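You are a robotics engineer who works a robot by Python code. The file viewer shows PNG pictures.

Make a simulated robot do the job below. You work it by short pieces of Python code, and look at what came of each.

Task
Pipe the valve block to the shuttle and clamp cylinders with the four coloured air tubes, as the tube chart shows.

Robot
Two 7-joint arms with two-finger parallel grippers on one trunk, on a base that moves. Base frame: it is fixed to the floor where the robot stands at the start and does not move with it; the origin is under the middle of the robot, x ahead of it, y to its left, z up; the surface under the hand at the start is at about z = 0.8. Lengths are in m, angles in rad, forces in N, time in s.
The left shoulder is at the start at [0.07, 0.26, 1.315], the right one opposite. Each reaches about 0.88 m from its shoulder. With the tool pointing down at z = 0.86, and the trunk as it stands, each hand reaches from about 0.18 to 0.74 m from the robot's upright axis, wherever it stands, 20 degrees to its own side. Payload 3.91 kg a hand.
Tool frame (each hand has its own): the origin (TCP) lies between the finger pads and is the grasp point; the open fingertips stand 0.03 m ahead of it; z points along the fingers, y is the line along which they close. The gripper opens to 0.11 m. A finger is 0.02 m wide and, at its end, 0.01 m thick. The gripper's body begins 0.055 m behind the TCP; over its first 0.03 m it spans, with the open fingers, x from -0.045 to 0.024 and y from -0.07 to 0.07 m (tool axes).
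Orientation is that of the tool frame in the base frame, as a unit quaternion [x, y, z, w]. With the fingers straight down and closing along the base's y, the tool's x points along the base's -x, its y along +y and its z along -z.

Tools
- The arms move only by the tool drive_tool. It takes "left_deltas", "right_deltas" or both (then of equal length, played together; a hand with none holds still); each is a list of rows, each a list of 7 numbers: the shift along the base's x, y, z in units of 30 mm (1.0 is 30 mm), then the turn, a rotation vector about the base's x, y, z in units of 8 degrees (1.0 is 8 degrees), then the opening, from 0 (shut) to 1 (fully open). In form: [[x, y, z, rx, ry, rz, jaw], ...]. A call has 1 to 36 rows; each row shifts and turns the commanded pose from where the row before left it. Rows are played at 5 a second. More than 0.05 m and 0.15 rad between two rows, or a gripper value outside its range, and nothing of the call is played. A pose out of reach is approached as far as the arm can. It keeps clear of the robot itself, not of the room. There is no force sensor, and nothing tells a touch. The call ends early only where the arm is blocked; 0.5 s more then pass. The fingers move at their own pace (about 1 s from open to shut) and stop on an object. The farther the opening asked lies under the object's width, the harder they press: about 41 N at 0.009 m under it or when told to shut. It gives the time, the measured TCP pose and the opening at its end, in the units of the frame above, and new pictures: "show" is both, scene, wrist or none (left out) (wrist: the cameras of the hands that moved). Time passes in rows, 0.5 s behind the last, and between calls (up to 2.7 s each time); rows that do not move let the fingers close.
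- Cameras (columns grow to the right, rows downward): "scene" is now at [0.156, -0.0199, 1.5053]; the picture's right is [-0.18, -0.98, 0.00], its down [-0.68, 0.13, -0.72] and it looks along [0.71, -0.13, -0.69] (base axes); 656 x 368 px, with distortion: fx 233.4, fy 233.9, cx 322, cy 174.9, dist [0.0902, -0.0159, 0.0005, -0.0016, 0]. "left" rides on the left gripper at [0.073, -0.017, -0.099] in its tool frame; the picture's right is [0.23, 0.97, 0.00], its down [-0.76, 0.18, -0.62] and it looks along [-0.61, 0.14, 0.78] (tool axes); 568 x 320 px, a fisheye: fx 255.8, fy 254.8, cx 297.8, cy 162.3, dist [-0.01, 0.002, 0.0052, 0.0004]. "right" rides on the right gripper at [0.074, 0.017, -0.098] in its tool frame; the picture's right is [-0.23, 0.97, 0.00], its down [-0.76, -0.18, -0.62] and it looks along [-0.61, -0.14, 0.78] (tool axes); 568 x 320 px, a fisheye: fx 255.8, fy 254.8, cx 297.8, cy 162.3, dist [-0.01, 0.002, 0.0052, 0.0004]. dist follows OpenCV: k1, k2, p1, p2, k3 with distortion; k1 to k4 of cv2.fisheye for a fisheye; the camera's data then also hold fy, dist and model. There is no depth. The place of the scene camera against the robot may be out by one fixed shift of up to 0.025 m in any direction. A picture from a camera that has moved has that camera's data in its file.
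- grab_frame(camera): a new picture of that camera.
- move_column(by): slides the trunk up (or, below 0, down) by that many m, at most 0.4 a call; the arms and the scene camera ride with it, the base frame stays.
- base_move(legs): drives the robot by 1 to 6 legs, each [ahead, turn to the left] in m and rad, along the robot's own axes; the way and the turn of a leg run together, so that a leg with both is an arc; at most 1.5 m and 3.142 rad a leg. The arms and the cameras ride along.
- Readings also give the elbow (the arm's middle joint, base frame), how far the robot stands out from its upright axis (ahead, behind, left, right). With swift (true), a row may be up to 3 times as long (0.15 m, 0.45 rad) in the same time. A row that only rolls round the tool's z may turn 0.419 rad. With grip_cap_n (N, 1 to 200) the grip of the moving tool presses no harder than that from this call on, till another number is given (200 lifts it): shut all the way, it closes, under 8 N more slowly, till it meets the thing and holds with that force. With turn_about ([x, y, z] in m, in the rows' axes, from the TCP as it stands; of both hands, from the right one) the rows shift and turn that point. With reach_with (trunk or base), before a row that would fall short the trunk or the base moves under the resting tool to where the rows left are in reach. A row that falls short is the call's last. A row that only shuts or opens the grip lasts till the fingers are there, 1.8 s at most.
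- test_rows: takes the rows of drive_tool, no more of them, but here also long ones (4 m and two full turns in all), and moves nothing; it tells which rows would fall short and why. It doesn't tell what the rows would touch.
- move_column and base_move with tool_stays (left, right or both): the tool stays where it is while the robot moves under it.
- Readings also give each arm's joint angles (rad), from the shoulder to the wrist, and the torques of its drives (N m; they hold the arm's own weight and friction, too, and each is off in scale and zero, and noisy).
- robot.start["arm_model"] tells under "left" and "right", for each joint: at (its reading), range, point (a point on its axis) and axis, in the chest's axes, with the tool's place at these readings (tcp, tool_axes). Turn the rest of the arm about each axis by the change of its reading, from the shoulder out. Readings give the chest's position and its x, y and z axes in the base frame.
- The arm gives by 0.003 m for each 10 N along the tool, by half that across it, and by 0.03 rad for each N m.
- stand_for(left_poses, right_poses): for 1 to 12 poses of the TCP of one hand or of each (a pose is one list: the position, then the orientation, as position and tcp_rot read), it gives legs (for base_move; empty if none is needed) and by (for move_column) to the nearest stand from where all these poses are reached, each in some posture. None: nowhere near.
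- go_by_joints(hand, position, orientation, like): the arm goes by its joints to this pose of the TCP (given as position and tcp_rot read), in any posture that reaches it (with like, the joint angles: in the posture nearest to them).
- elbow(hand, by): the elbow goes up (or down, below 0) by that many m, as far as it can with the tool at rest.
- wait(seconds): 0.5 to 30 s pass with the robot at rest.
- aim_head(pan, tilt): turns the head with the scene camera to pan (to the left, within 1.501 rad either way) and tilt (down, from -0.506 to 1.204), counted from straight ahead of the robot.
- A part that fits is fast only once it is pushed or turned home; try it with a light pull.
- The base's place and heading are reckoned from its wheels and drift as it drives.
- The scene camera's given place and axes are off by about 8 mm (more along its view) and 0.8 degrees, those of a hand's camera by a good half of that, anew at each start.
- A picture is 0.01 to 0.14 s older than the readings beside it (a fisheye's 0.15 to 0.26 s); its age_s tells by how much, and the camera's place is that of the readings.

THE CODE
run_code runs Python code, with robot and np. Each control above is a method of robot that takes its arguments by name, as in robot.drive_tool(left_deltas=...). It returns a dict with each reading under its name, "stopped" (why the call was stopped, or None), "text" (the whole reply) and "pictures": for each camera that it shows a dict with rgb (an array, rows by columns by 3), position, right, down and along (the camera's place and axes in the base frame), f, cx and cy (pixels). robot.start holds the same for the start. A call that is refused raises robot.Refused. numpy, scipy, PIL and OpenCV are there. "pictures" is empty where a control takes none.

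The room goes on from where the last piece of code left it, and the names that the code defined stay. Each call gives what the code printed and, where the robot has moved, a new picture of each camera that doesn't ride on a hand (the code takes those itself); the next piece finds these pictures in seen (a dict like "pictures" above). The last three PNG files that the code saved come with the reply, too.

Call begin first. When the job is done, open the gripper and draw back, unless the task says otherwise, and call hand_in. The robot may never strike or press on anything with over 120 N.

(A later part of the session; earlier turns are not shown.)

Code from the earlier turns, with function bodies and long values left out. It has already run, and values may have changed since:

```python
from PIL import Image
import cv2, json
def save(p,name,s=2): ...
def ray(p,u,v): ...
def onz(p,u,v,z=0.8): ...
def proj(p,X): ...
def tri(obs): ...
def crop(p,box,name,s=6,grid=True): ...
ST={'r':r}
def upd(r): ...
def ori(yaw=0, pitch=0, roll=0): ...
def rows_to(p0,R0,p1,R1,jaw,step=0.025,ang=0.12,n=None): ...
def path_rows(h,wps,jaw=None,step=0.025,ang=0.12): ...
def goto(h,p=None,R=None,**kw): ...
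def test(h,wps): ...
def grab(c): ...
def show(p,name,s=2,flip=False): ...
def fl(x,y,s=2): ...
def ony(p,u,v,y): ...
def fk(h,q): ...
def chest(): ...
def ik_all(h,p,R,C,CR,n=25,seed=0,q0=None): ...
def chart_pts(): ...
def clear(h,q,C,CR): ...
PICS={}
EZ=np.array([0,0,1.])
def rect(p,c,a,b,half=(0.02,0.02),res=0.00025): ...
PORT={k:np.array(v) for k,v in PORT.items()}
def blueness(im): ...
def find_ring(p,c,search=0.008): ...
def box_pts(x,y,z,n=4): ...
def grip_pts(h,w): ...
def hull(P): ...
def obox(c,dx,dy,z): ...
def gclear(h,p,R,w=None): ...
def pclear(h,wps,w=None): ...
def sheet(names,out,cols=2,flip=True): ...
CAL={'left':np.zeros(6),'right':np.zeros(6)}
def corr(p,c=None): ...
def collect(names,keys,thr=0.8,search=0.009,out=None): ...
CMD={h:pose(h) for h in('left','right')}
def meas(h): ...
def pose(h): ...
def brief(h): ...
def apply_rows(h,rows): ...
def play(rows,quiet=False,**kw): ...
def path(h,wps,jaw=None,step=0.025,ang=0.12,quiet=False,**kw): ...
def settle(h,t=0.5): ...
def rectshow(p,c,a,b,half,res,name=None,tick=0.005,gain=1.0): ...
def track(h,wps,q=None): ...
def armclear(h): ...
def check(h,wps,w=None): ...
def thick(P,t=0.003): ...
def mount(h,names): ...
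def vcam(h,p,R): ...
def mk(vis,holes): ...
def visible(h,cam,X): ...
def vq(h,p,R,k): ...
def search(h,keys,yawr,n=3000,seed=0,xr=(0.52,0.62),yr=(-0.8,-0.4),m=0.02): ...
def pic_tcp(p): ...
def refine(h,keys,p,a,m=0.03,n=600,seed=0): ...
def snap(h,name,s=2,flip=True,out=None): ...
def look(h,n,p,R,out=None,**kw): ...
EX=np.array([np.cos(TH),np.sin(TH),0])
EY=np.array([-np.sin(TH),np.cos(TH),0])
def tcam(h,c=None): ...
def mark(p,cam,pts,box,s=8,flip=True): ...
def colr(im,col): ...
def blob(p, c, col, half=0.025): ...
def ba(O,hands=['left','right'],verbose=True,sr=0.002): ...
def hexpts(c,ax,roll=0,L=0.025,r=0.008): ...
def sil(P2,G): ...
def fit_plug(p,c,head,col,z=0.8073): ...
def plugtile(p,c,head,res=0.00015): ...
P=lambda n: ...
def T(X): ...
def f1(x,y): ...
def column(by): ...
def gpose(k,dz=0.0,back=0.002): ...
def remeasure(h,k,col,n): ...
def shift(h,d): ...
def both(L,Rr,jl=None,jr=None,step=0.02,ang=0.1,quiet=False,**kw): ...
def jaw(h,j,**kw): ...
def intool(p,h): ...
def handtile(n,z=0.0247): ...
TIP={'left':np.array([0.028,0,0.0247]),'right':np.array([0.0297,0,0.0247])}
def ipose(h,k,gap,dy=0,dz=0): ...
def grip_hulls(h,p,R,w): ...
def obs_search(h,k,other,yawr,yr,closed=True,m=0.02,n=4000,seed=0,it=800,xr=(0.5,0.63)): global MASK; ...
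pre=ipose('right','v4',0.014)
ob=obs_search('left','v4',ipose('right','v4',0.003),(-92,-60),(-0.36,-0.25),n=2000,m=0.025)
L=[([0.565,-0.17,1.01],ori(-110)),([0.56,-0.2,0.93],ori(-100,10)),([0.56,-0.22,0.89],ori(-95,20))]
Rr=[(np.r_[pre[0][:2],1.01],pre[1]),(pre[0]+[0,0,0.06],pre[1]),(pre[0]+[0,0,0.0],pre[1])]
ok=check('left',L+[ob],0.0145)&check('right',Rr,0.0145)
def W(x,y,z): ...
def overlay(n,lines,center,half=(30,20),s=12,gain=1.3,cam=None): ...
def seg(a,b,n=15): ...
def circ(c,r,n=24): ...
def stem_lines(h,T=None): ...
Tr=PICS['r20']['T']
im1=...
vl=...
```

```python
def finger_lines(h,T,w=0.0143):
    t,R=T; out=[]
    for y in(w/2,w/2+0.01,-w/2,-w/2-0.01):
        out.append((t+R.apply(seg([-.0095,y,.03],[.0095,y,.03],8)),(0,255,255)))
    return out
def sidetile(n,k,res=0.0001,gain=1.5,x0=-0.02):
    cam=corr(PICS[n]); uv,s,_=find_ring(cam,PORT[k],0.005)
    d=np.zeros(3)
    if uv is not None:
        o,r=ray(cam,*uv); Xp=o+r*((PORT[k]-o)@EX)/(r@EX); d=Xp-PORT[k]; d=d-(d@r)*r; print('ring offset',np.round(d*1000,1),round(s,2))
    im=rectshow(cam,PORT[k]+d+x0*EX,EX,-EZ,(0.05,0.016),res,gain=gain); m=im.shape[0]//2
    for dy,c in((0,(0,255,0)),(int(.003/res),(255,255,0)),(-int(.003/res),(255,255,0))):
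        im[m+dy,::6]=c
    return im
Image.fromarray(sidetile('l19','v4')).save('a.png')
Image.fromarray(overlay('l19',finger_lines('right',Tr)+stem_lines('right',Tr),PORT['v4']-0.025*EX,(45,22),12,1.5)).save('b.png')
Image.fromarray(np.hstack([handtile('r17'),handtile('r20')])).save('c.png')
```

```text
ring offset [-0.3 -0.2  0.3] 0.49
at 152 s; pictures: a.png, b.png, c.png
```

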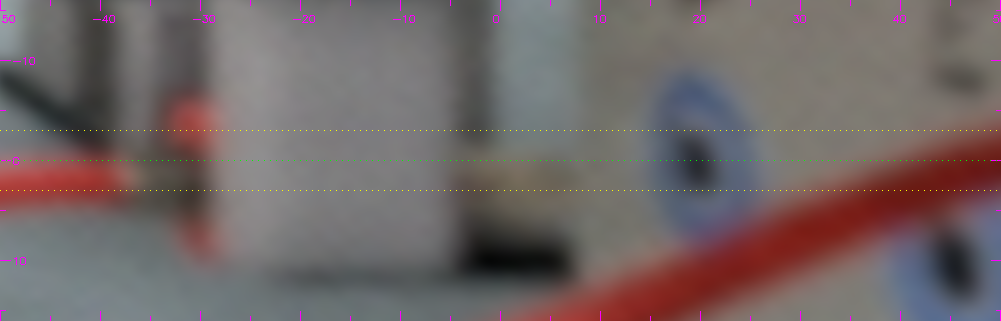

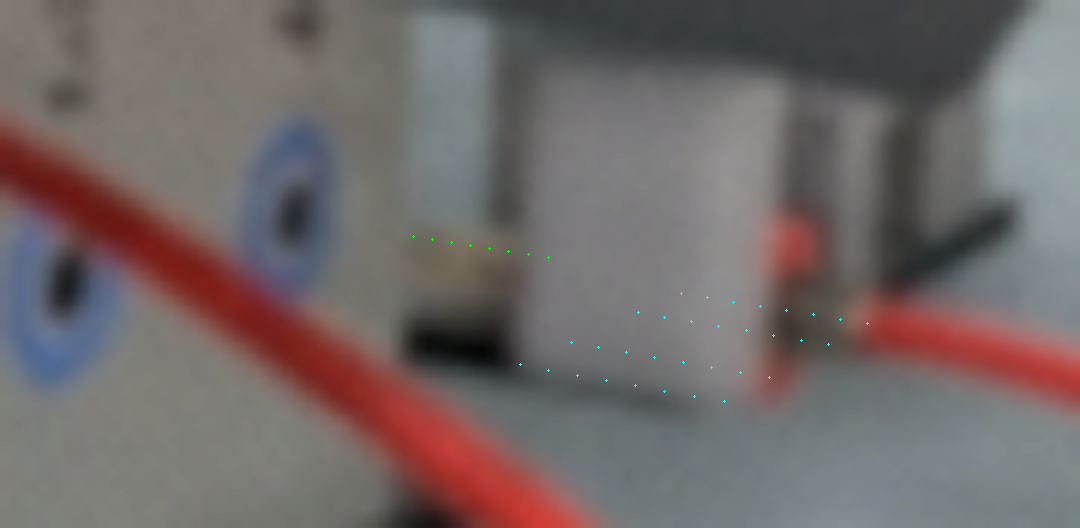

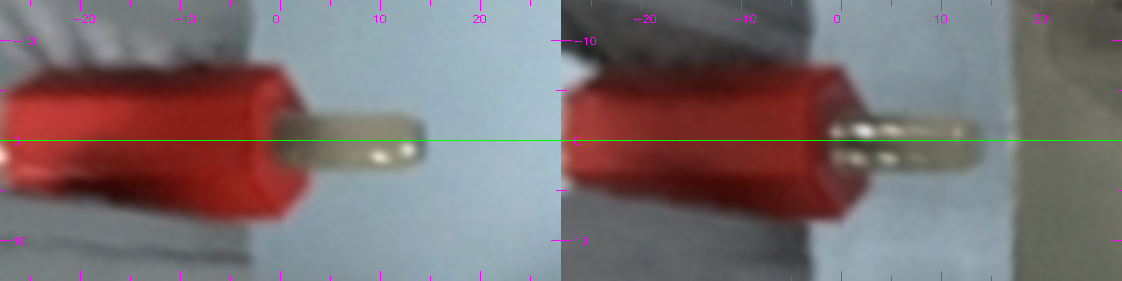

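```python
PE=lambda n:corr(PICS[n],CAL[PICS[n]['cam']]+PICS[n].get('e',0))
t=[rectshow(PE('r8'),W(0,-114,10),-EY,-EZ,(0.045,0.03),0.00015,gain=1.2),rectshow(PE('l5'),W(0,0,10),-EY,-EZ,(0.045,0.03),0.00015,gain=1.5),
   rectshow(PE('l4'),PORT['sOUT']+0.01*EZ,-EY,-EZ,(0.045,0.03),0.00015,gain=1.5),rectshow(PE('r5'),PORT['cOUT']+0.01*EZ,-EY,-EZ,(0.045,0.03),0.00015,gain=1.5),
   rectshow(PE('l7'),PORT['sIN']+0.01*EZ,-EY,-EZ,(0.045,0.03),0.00015,gain=1.5),rectshow(PE('r5'),PORT['cIN']+0.01*EZ,-EY,-EZ,(0.045,0.03),0.00015,gain=1.5)]
print(T(PORT['v4']))
Image.fromarray(np.vstack([np.hstack(t[i:i+2]) for i in(0,2,4)])).save('a.png')
```

```text
[   0. -113.    0.]
at 152 s; pictures: a.png
```

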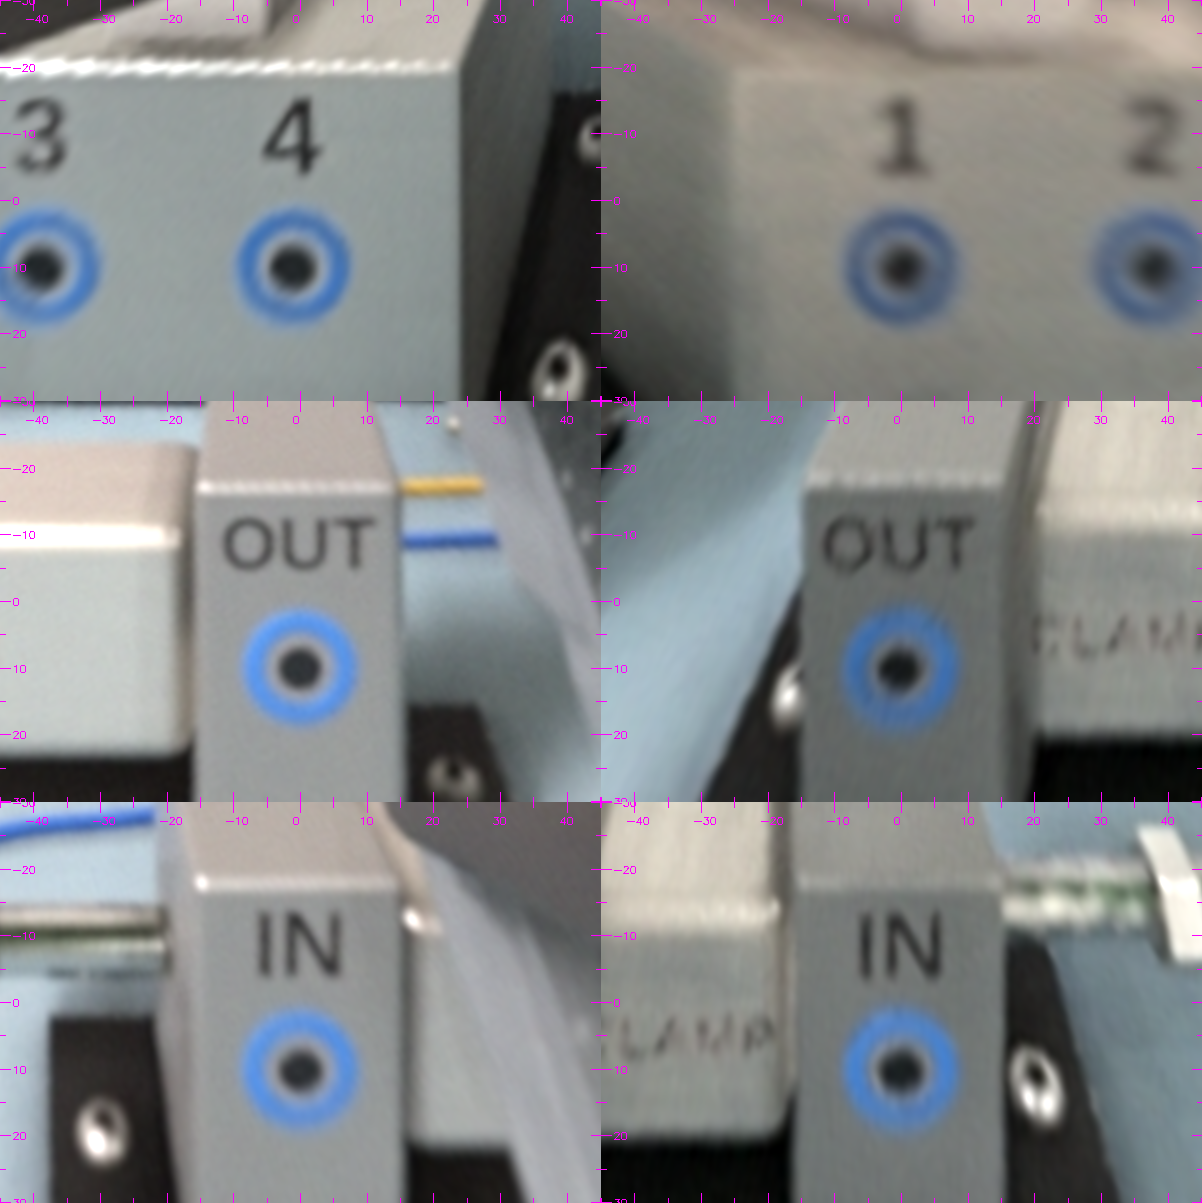

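```python
def toptile(n,k,ztop=0.030,half=(0.06,0.02),res=0.0001,gain=1.1,cam=None):
    im=rectshow(cam or corr(PICS[n]),PORT[k]+ztop*EZ,-EY,-EX,half,res,gain=gain); im[::6,im.shape[1]//2]=(0,255,0); im[im.shape[0]//2,::6]=(0,255,0); return im
def nudge(h,dx=0,dy=0,dz=0,**kw): return goto(h,CMD[h][0]+(dx*EX+dy*EY+dz*EZ)/1000,None,**kw)
nudge('right',dz=2.1); settle('right')
snap('left','l20'); snap('right','r21'); print(PICS['r21']['dbg'])
Image.fromarray(sidetile('l20','v4')).save('a.png')
Image.fromarray(np.vstack([toptile('r21','v4'),toptile('r21','v4',0.0)])).save('b.png')
```

```text
right t 152.0 cmd [ 0.5888 -0.4686  0.8683] err mm [ 1.2 -0.9 -0.7] rot mrad [ 2. -2. -6.] w 0.0142 stop None
[ 1.3519  0.1391 -0.5371  1.2502 -1.0476 -0.7714 -1.228  -3.2911 -7.3886
  1.9273 -2.0711 -6.1292]
ring offset [-0.4 -0.2  0.2] 0.56
at 153 s; pictures: scene, a.png, b.png
```

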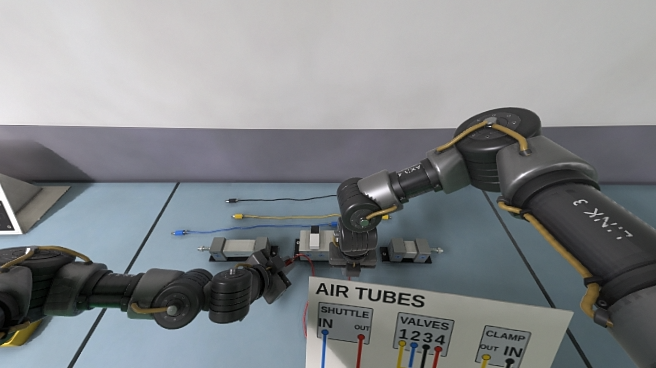

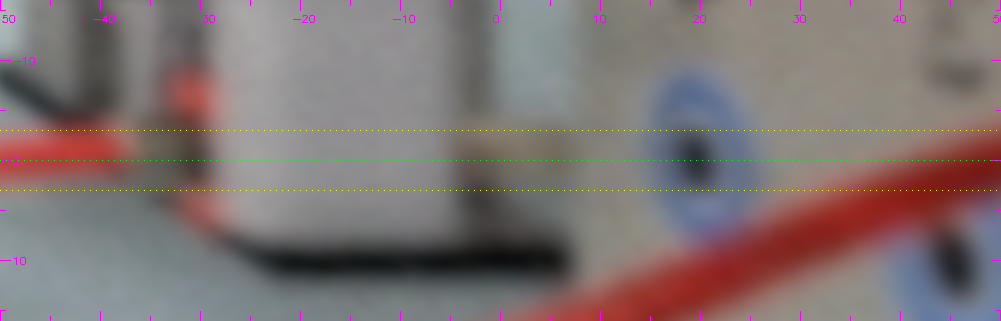

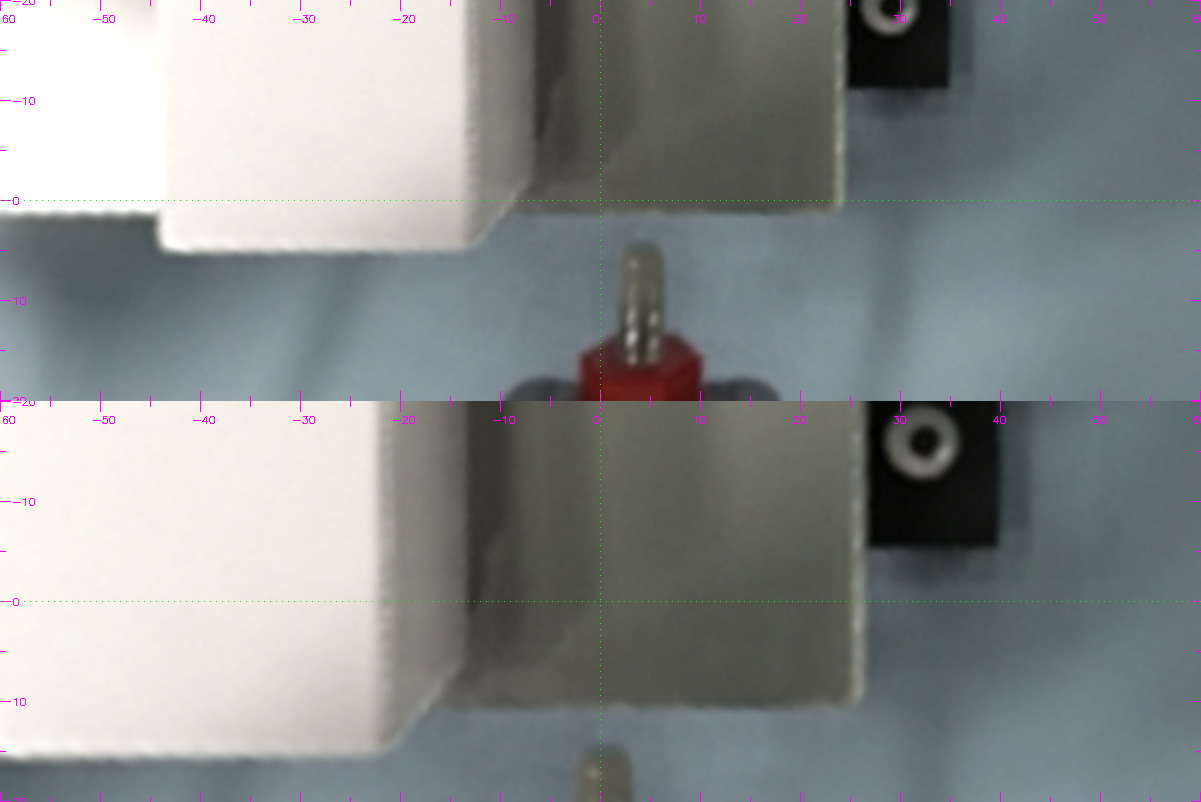

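```python
nudge('right',dx=8,dy=0.8,dz=-0.6,step=0.004); settle('right')
snap('left','l21'); snap('right','r22'); print(PICS['r22']['dbg'])
Image.fromarray(sidetile('l21','v4')).save('a.png')
Image.fromarray(np.vstack([toptile('r22','v4'),toptile('r22','v4',0.0,half=(0.06,0.03))])).save('b.png')
```

```text
right t 153.4 cmd [ 0.5969 -0.4683  0.8677] err mm [ 0.9 -0.5 -0.9] rot mrad [ 2. -2. -6.] w 0.0142 stop None
[ 0.1999 -0.2185 -0.6373  0.9134 -0.4708 -0.8714 -0.3438 -2.1844 -7.0889
  1.9273 -2.0711 -6.1292]
ring offset [-0.2 -0.  -0.3] 0.64
at 154 s; pictures: scene, a.png, b.png
```

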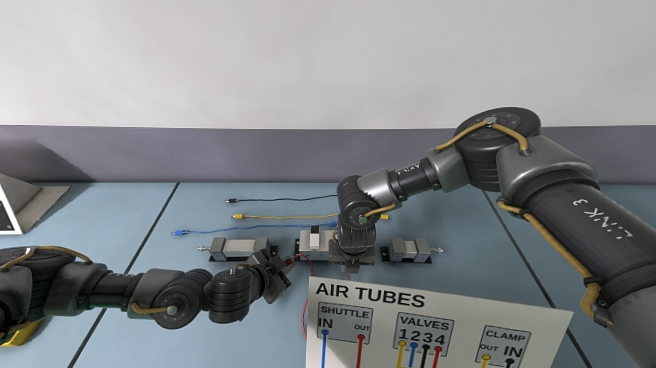

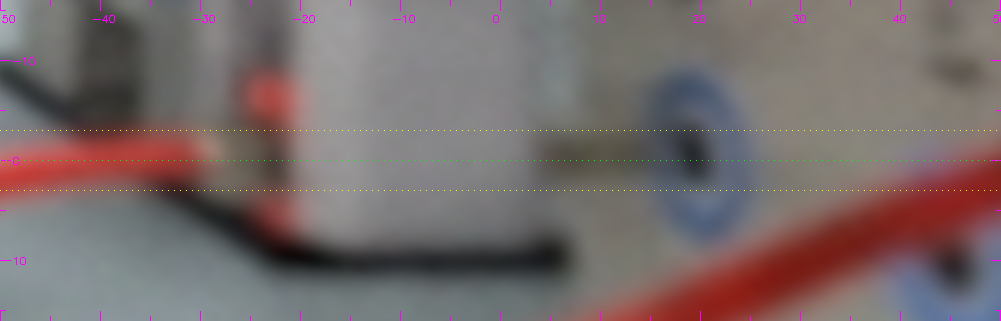

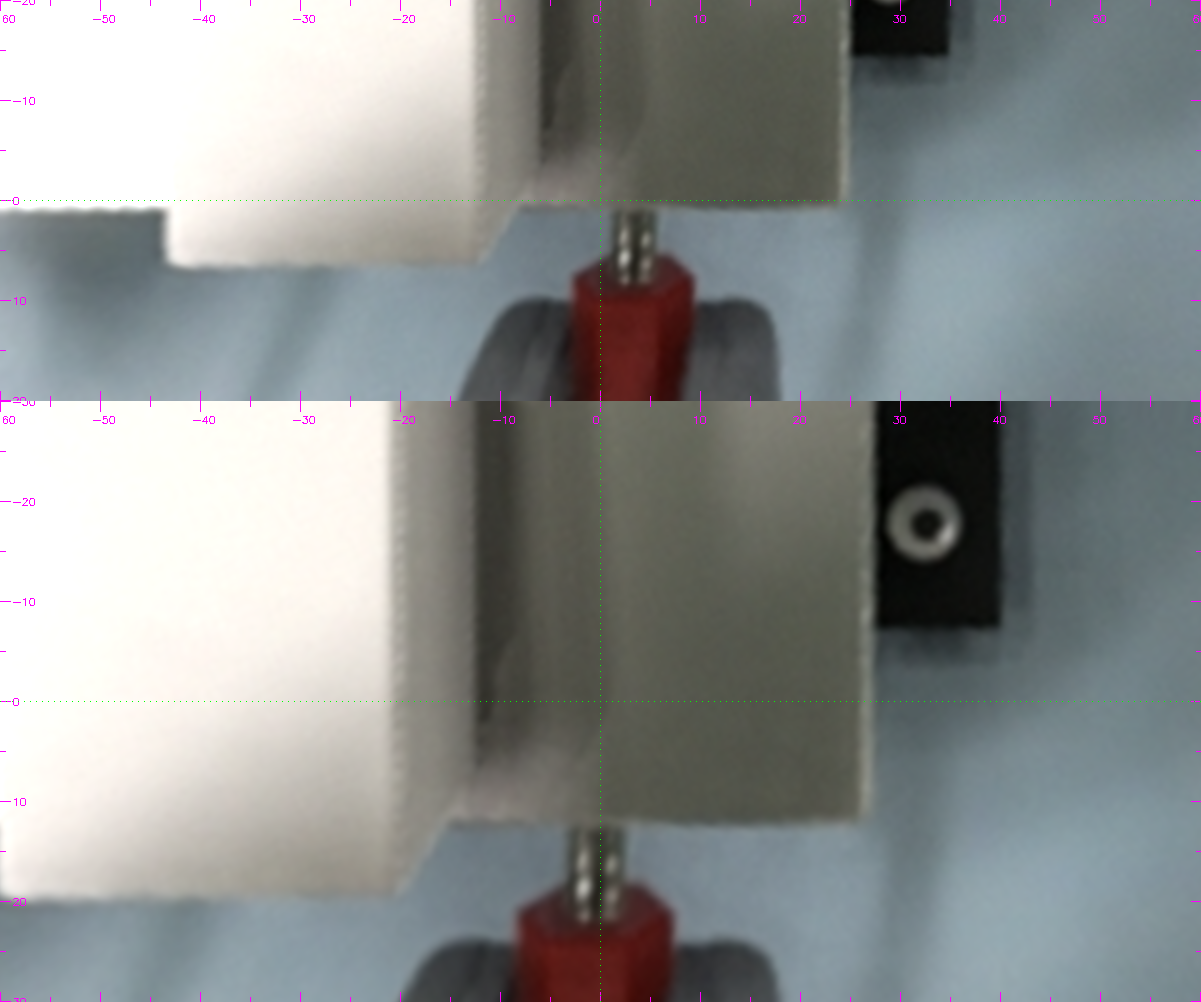

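```python
def force(h,tau0):
    r=ST['r']; C,CR=chest(); t,M,pts,axs=fk(h,r[h+'_joint angles']); tip=t+M@TIP[h]
    J=np.cross(axs,tip-pts); F=np.linalg.lstsq(J,np.array(r[h+'_joint torques'])-tau0,rcond=None)[0]; F=CR@F
    return np.round([F@EX,F@EY,F[2]],1)
def lag(h):
    e=meas(h)[0]-CMD[h][0]; return np.round(np.array([e@EX,e@EY,e[2]])*1000,1)
def push(h,steps,fmax=35,tau0=None):
    if tau0 is None: tau0=np.array(ST['r'][h+'_joint torques'])
    for s in steps:
        r=nudge(h,dx=s,step=0.002,quiet=True); F=force(h,tau0); tip=CMD[h][0]+CMD[h][1].apply(TIP[h])
        print('tip x',T(tip)[0],'lag',lag(h),'F',F,'rot',np.round((meas(h)[1]*CMD[h][1].inv()).as_rotvec()*1000),'w',r[h+'_width'])
        if abs(F[0])>fmax or r['stopped']: break
    return tau0
tau0=push('right',[3,3,3,3],fmax=20)
snap('left','l22'); snap('right','r23')
Image.fromarray(sidetile('l22','v4')).save('a.png'); Image.fromarray(np.hstack([handtile('r22'),handtile('r23')])).save('b.png')
```

```text
tip x -3.0 lag [ 2.2 -0.3 -0.5] F [0.6 0.  0.4] rot [ 2. -2. -6.] w 0.0142
tip x 0.0 lag [ 1.8  0.1 -0.3] F [ 0.4 -0.1 -0.7] rot [ 2. -2. -6.] w 0.0142
tip x 3.0 lag [ 0.6 -0.7 -0.3] F [ 2.6  2.  -0.6] rot [ 0.  0. -6.] w 0.0142
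tip x 6.0 lag [-1.6 -1.2 -1. ] F [ 5.5  0.6 -0.7] rot [-2.  2. -6.] w 0.0142
ring offset [-0.3 -0.1 -0.2] 0.59
at 157 s; pictures: scene, a.png, b.png
```

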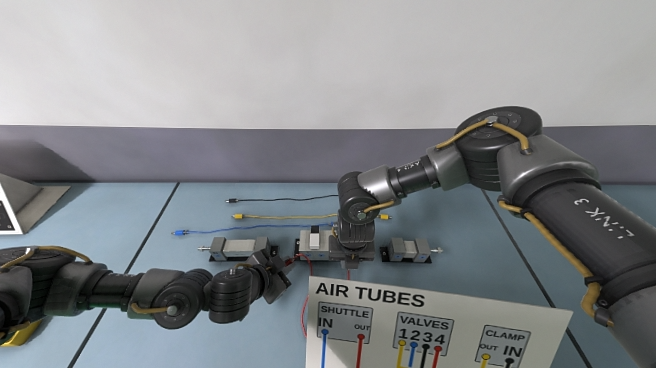

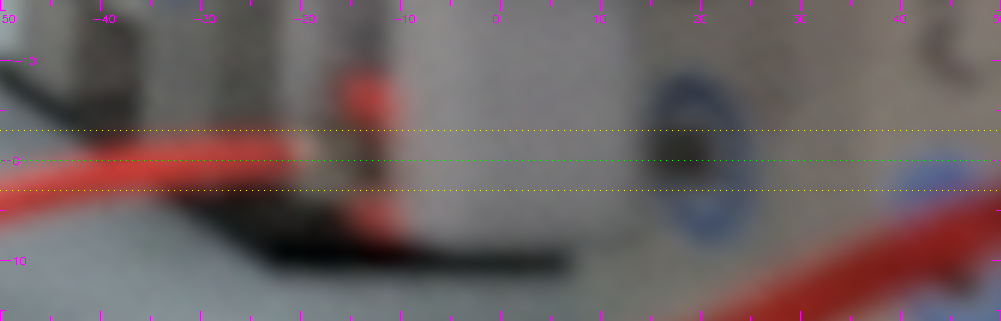

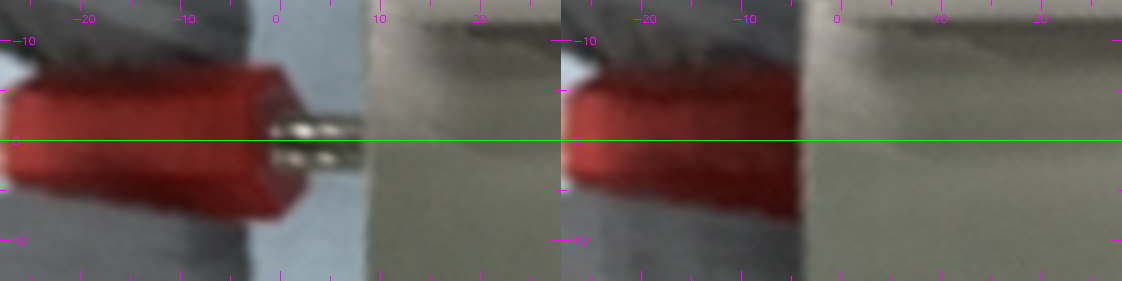

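```python
push('right',[3,3,3,3],fmax=25,tau0=tau0)
snap('left','l23'); snap('right','r24')
Image.fromarray(sidetile('l23','v4')).save('a.png'); Image.fromarray(np.hstack([handtile('r22'),handtile('r24')])).save('b.png')
```

```text
tip x 9.0 lag [-1.3 -0.5 -1.2] F [ 7.4  0.9 -1.5] rot [-2.  2. -6.] w 0.0142
tip x 12.0 lag [-3.6 -1.  -0.1] F [9.9 0.5 0.1] rot [ 0.  6. -4.] w 0.0142
tip x 15.0 lag [-6.  -0.8 -0.8] F [12.1  0.4  4.1] rot [-2. 12. -2.] w 0.0142
tip x 18.0 lag [-4.  -0.7 -1. ] F [11.1  0.   5.5] rot [-2. 10. -2.] w 0.0142
at 160 s; pictures: scene, a.png, b.png
```

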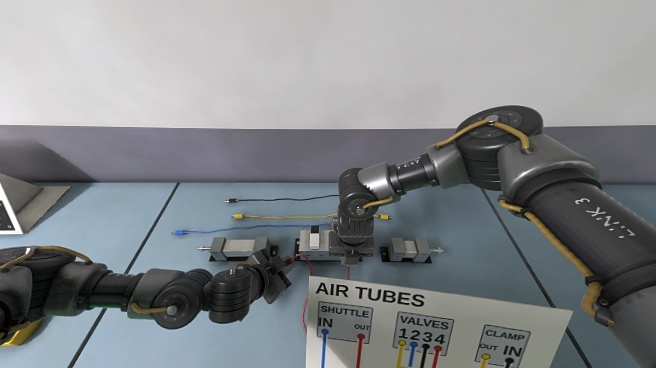

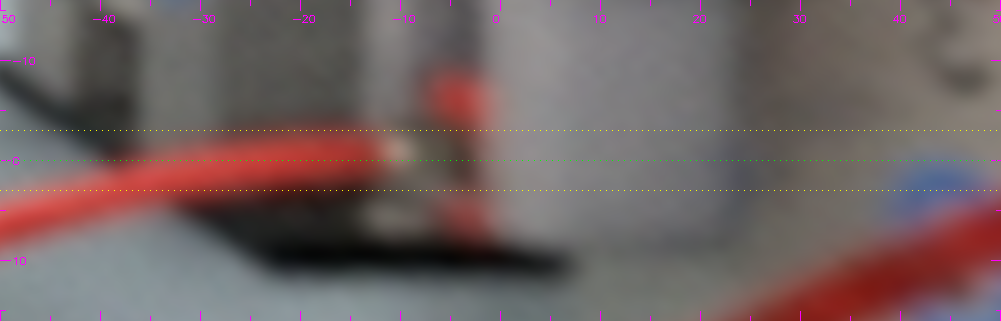

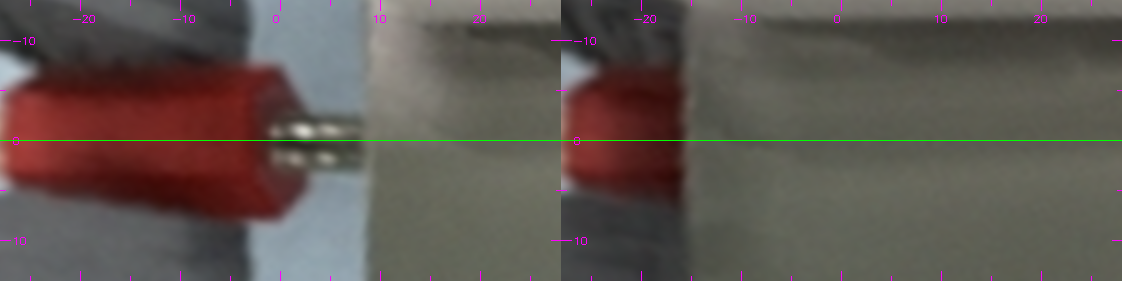

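```python
push('right',[3,3,2],fmax=24,tau0=tau0)
snap('left','l24'); snap('right','r25')
push('right',[-6,-6,-3,-2,-2],fmax=30,tau0=tau0)
snap('left','l25'); snap('right','r26')
Image.fromarray(np.vstack([sidetile(n,'v4') for n in('l23','l24','l25')])).save('a.png'); Image.fromarray(np.vstack([handtile(n) for n in('r24','r25','r26')])).save('b.png')
```

```text
tip x 21.0 lag [-6.9 -0.7 -1. ] F [16.3  1.2  2.8] rot [-1. 14. -2.] w 0.0142
tip x 24.0 lag [-9.7 -0.7 -0.9] F [22.3  1.8  0.3] rot [ 1. 18. -2.] w 0.0142
tip x 26.0 lag [-11.5  -0.7  -0.9] F [25.1  3.1 -1.6] rot [-1. 22.  2.] w 0.0142
tip x 20.0 lag [-5.7 -0.7 -1.1] F [15.8  1.3 -0.4] rot [-1. 14. -2.] w 0.0142
tip x 14.0 lag [ 0.  -0.7 -1.3] F [ 2.4 -0.2 -0.4] rot [ 0.  4. -2.] w 0.0142
tip x 11.0 lag [ 2.8 -0.7 -1.5] F [-1.9  0.4 -1.4] rot [ 2. -4. -4.] w 0.0142
tip x 9.0 lag [ 4.8 -0.6 -1.5] F [-4.6  0.3  3.4] rot [-0. -6. -4.] w 0.0142
tip x 7.0 lag [ 6.7  0.1 -0.8] F [-8.2 -0.4  1.3] rot [ -0. -10.  -8.] w 0.0142
ring offset [ 0.5  1.6 -5.6] 0.15
at 165 s; pictures: scene, a.png, b.png
```

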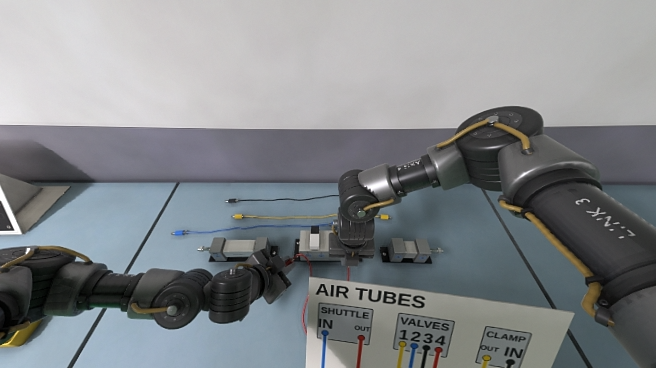

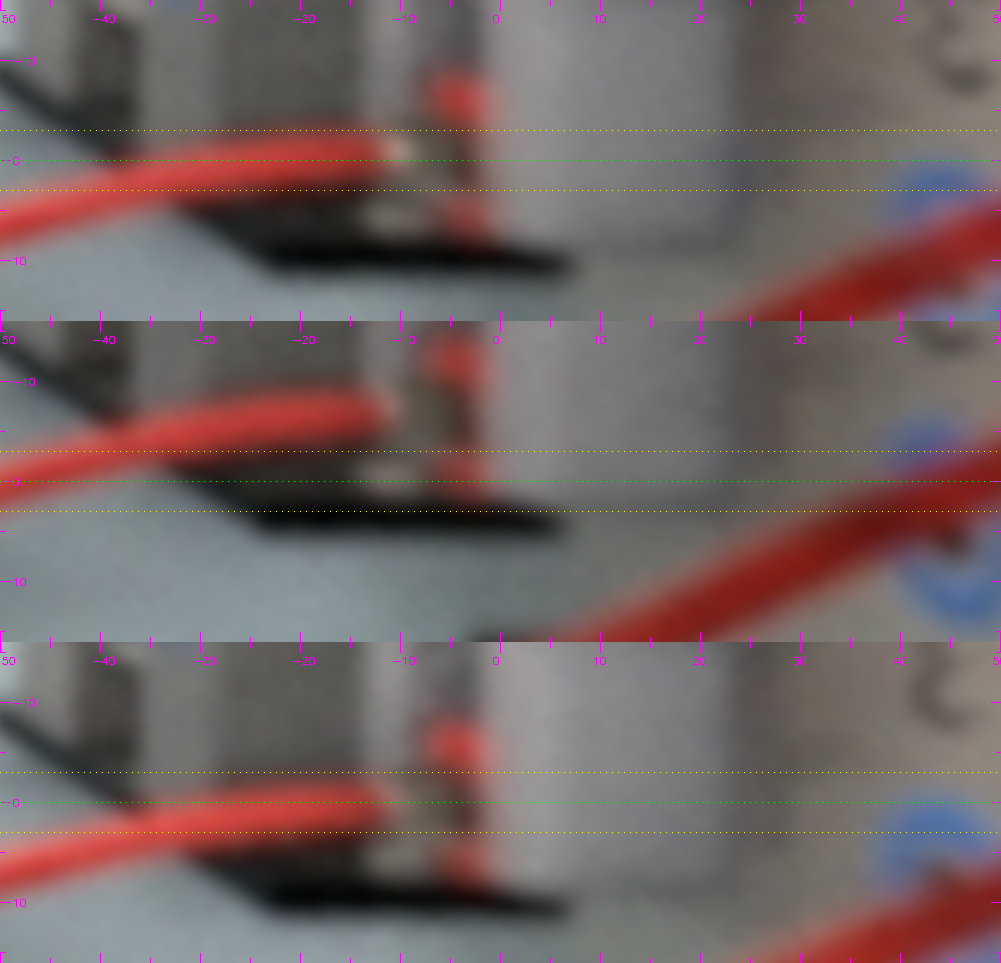

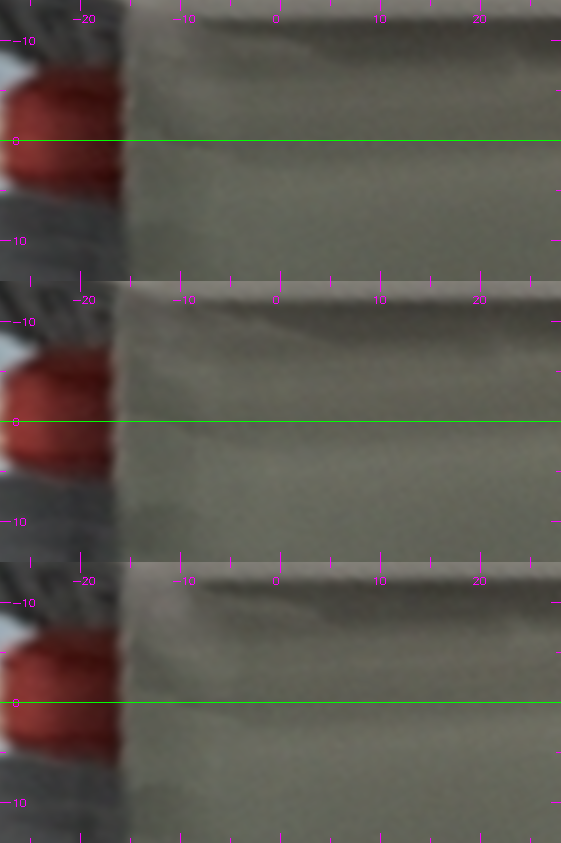

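```python
nudge('right',dx=7,step=0.003); jaw('right',0.27); path('right',[(CMD['right'][0]+[-0.002,0,0.03],None),(CMD['right'][0]+[0.0,0,0.1],None)],step=0.012)
snap('left','l26',out='a.png'); 
Image.fromarray(np.hstack([handtile('l16'),handtile('l26')])).save('b.png')
preL=ipose('left','sOUT',0.014,dz=0.001)
L=[([0.575,-0.26,0.90],ori(-75,20)),([0.57,-0.23,0.9],ori(-120,0)),(preL[0]-0.02*EX+[0,0,0.02],preL[1]),preL]
print(check('left',L,0.0145))
ob=obs_search('right','sOUT',ipose('left','sOUT',0.003),(50,110),(-0.45,-0.3),closed=False,n=2000,m=0.025)
print(gclear('right',*ob,0.11))
```

```text
right t 165.5 cmd [ 0.6168 -0.4698  0.8677] err mm [-0.1  0.1 -0.6] rot mrad [ 0.  2. -6.] w 0.0142 stop None
right t 166.1 cmd [ 0.6168 -0.4698  0.8677] err mm [ 1.2 -1.  -0.9] rot mrad [ 0.  4. -6.] w 0.0292 stop None
right t 168.3 cmd [ 0.6168 -0.4698  0.9677] err mm [ 0.4 -0.3  0.4] rot mrad [-2.  4. -6.] w 0.0292 stop None
left {'shuttle': 0.032, 'valve': 0.025, 'sol': 0.036, 'table': 0.037} (np.float64(0.09), np.float64(0.0), array([ 1.38,  0.4 , -2.04,  1.95, -1.11, -0.36, -0.06]))
every row is in reach
True
1.49 [ 0.552 -0.34   0.895] [76. 33. 15.] cam [ 0.5338 -0.4617  0.9466]
{'chart': 0.017, 'shuttle': 0.081, 'valve': 0.023, 'sol': 0.017, 'clamp': 0.088, 'table': 0.05, 'wall': 0.292, 'gusL': 0.016, 'gusR': 0.204}
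at 168 s; pictures: scene, a.png, b.png
```

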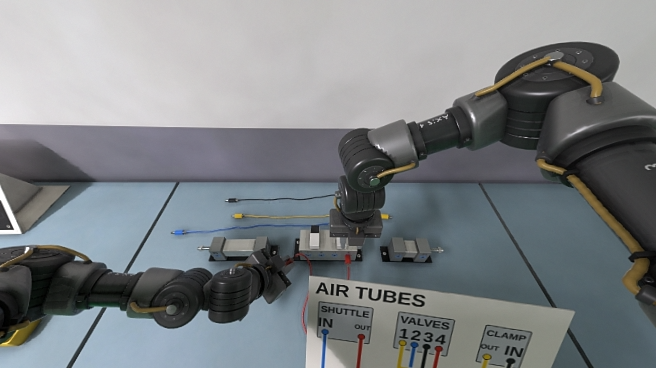

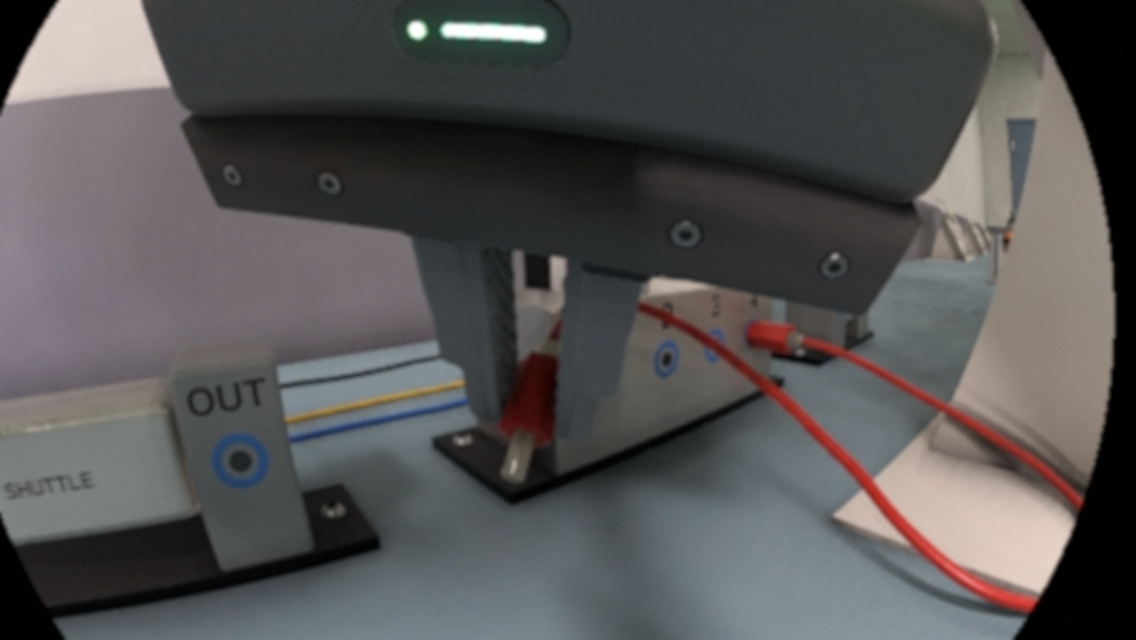

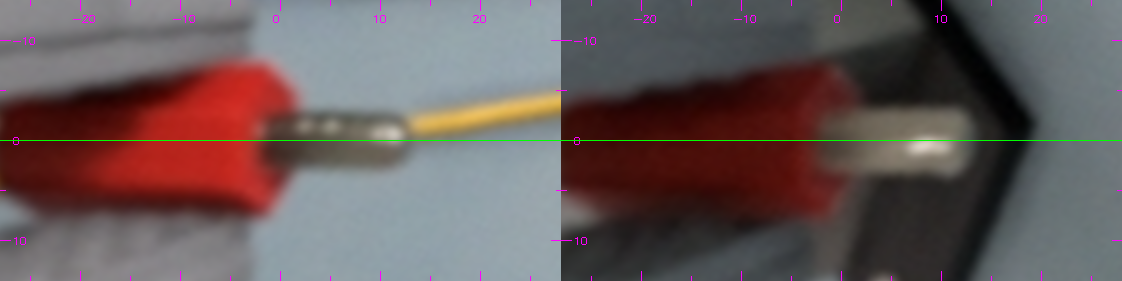

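```python
path('left',L,step=0.012); print(armclear('left'))
ob=obs_search('right','sOUT',ipose('left','sOUT',0.003),(60,115),(-0.47,-0.3),closed=True,n=2500,m=0.03)
print(gclear('right',*ob,0.0145))
Rw=[([0.6,-0.46,0.98],ori(110,0)),(ob[0]+[0,-0.02,0.04],ob[1]),ob]
print(check('right',Rw,0.0145))
```

```text
left t 174.0 cmd [ 0.608  -0.2212  0.8673] err mm [ 2.2  1.2 -0.6] rot mrad [-0. -2.  6.] w 0.0144 stop None
0.121
2.93 [ 0.57  -0.393  0.913] [90. 40. 15.] cam [ 0.5806 -0.5209  0.9489]
{'chart': 0.043, 'shuttle': 0.126, 'valve': 0.036, 'sol': 0.03, 'clamp': 0.055, 'table': 0.08, 'wall': 0.233, 'gusL': 0.031, 'gusR': 0.175}
right {'chart': 0.022, 'valve': 0.036, 'sol': 0.03, 'gusL': 0.03} (np.float64(0.065), np.float64(0.0), array([ 1.16,  0.4 , -1.74,  1.77, -0.77,  0.07,  1.08]))
every row is in reach
True
at 174 s; pictures: scene
```

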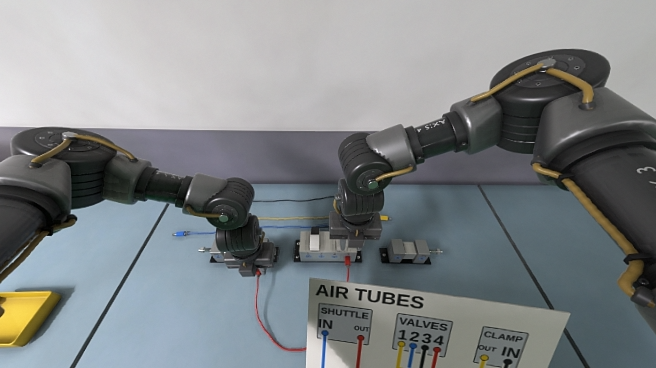

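```python
Rw[0]=([0.61,-0.46,0.99],ori(110,0))
path('right',Rw,jaw=0.08,step=0.015); settle('right'); print(armclear('right'))
snap('right','r27',out='c.png'); snap('left','l27'); print(PICS['l27']['dbg'])
Image.fromarray(sidetile('r27','sOUT',gain=1.2)).save('a.png')
Image.fromarray(np.vstack([toptile('l27','sOUT',0.0277),toptile('l27','sOUT',0.0,half=(0.06,0.03))])).save('b.png')
```

```text
right t 178.5 cmd [ 0.5695 -0.3929  0.9129] err mm [ 1.1  0.9 -0.7] rot mrad [-4. -1. -1.] w 0.0087 stop None
0.082
[ 1.3122 -0.4    -0.41    1.6607  1.3696 -0.8277 -2.0708 -1.4474  3.4255
 -0.0719 -1.9996  3.8675]
ring offset [-0.8  0.8  1.7] 0.42
at 179 s; pictures: scene, c.png, a.png, b.png
```

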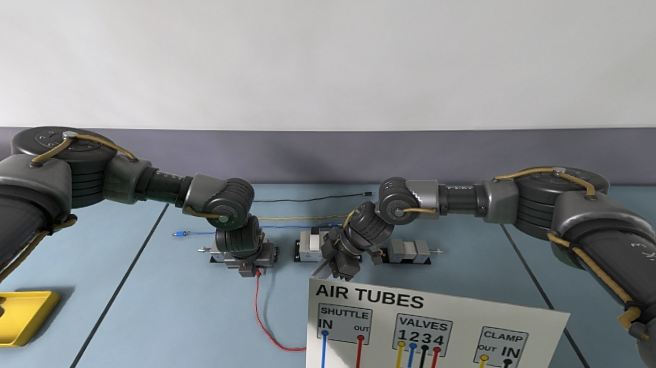

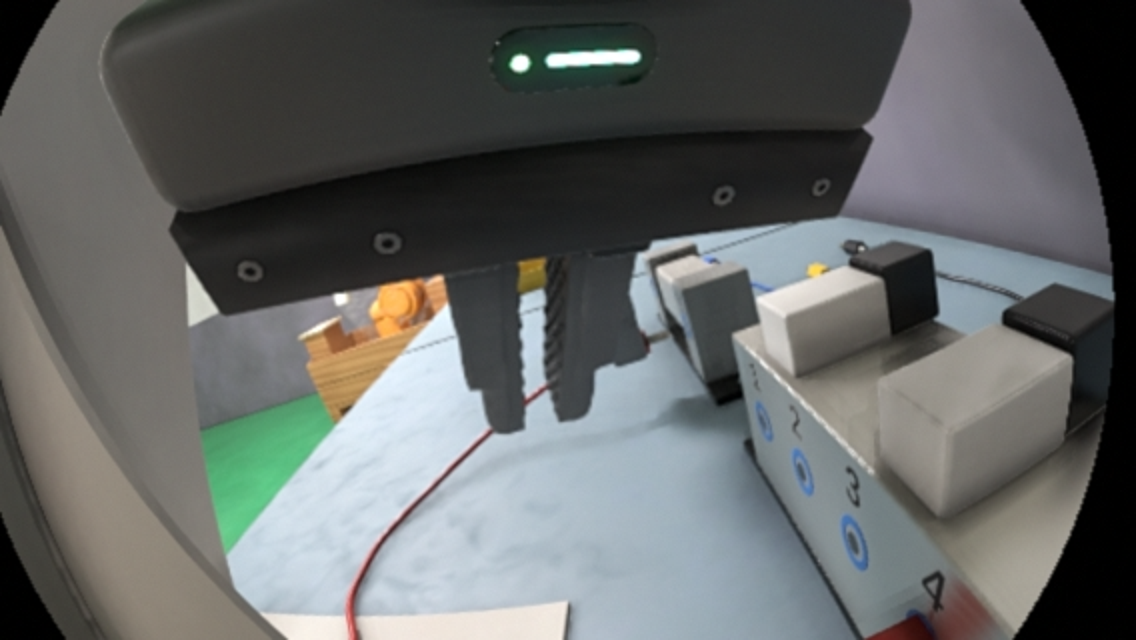

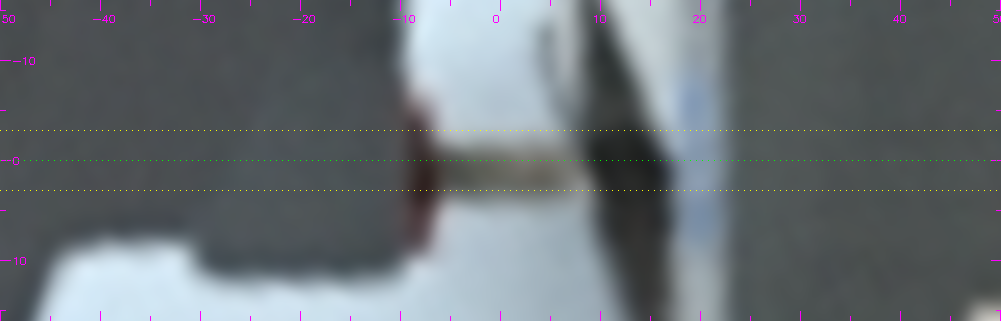

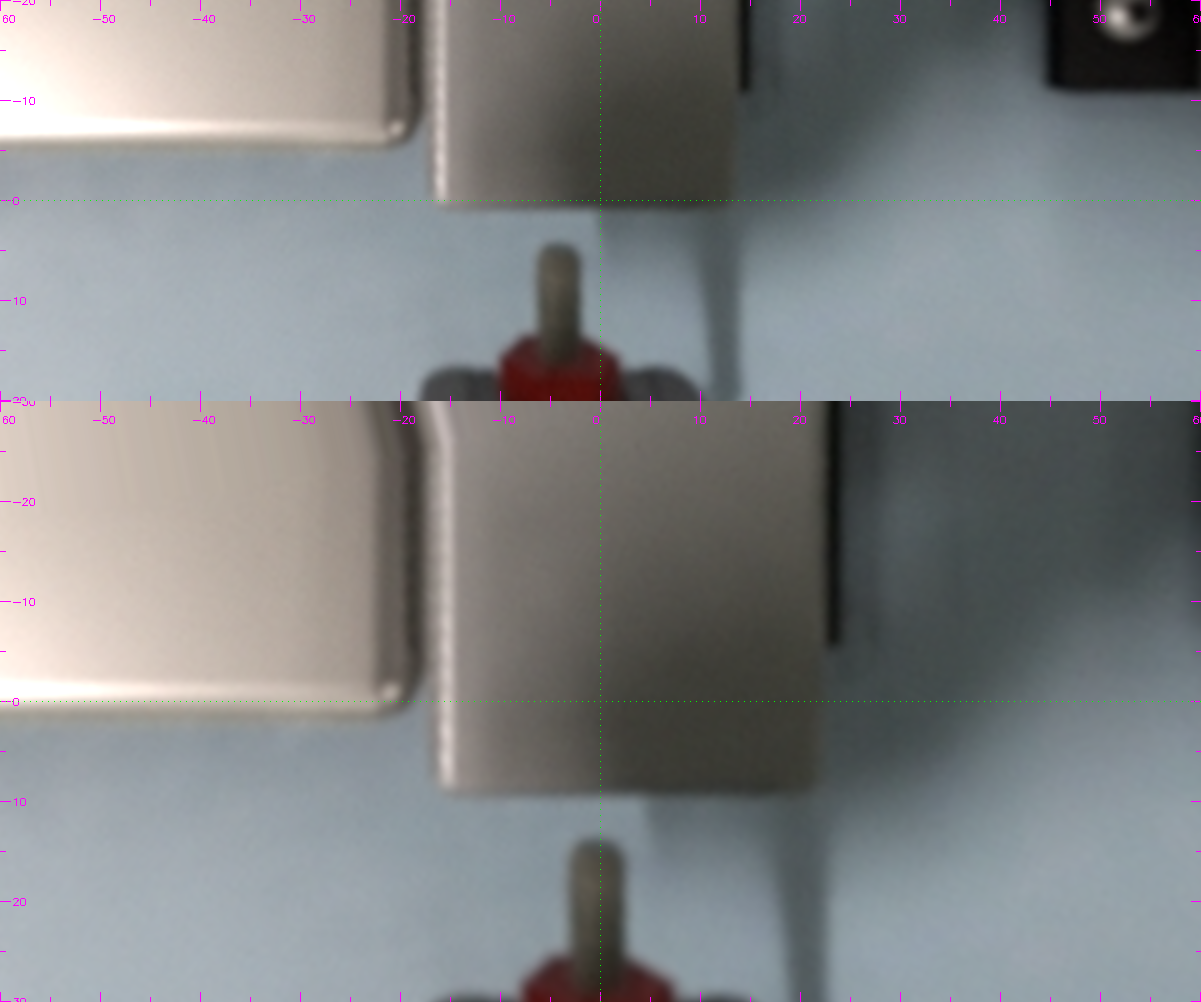

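```python
nudge('left',dx=7,dy=1.3,dz=0.9,step=0.004); settle('left')
snap('right','r28'); snap('left','l28')
Image.fromarray(sidetile('r28','sOUT',gain=1.2)).save('a.png')
Image.fromarray(np.vstack([toptile('l28','sOUT',0.0277),toptile('l28','sOUT',0.0,half=(0.06,0.03))])).save('b.png')
```

```text
left t 179.8 cmd [ 0.6151 -0.2204  0.8682] err mm [ 0.4  1.  -0.9] rot mrad [-0. -2.  4.] w 0.0144 stop None
at 180 s; pictures: scene, a.png, b.png
```

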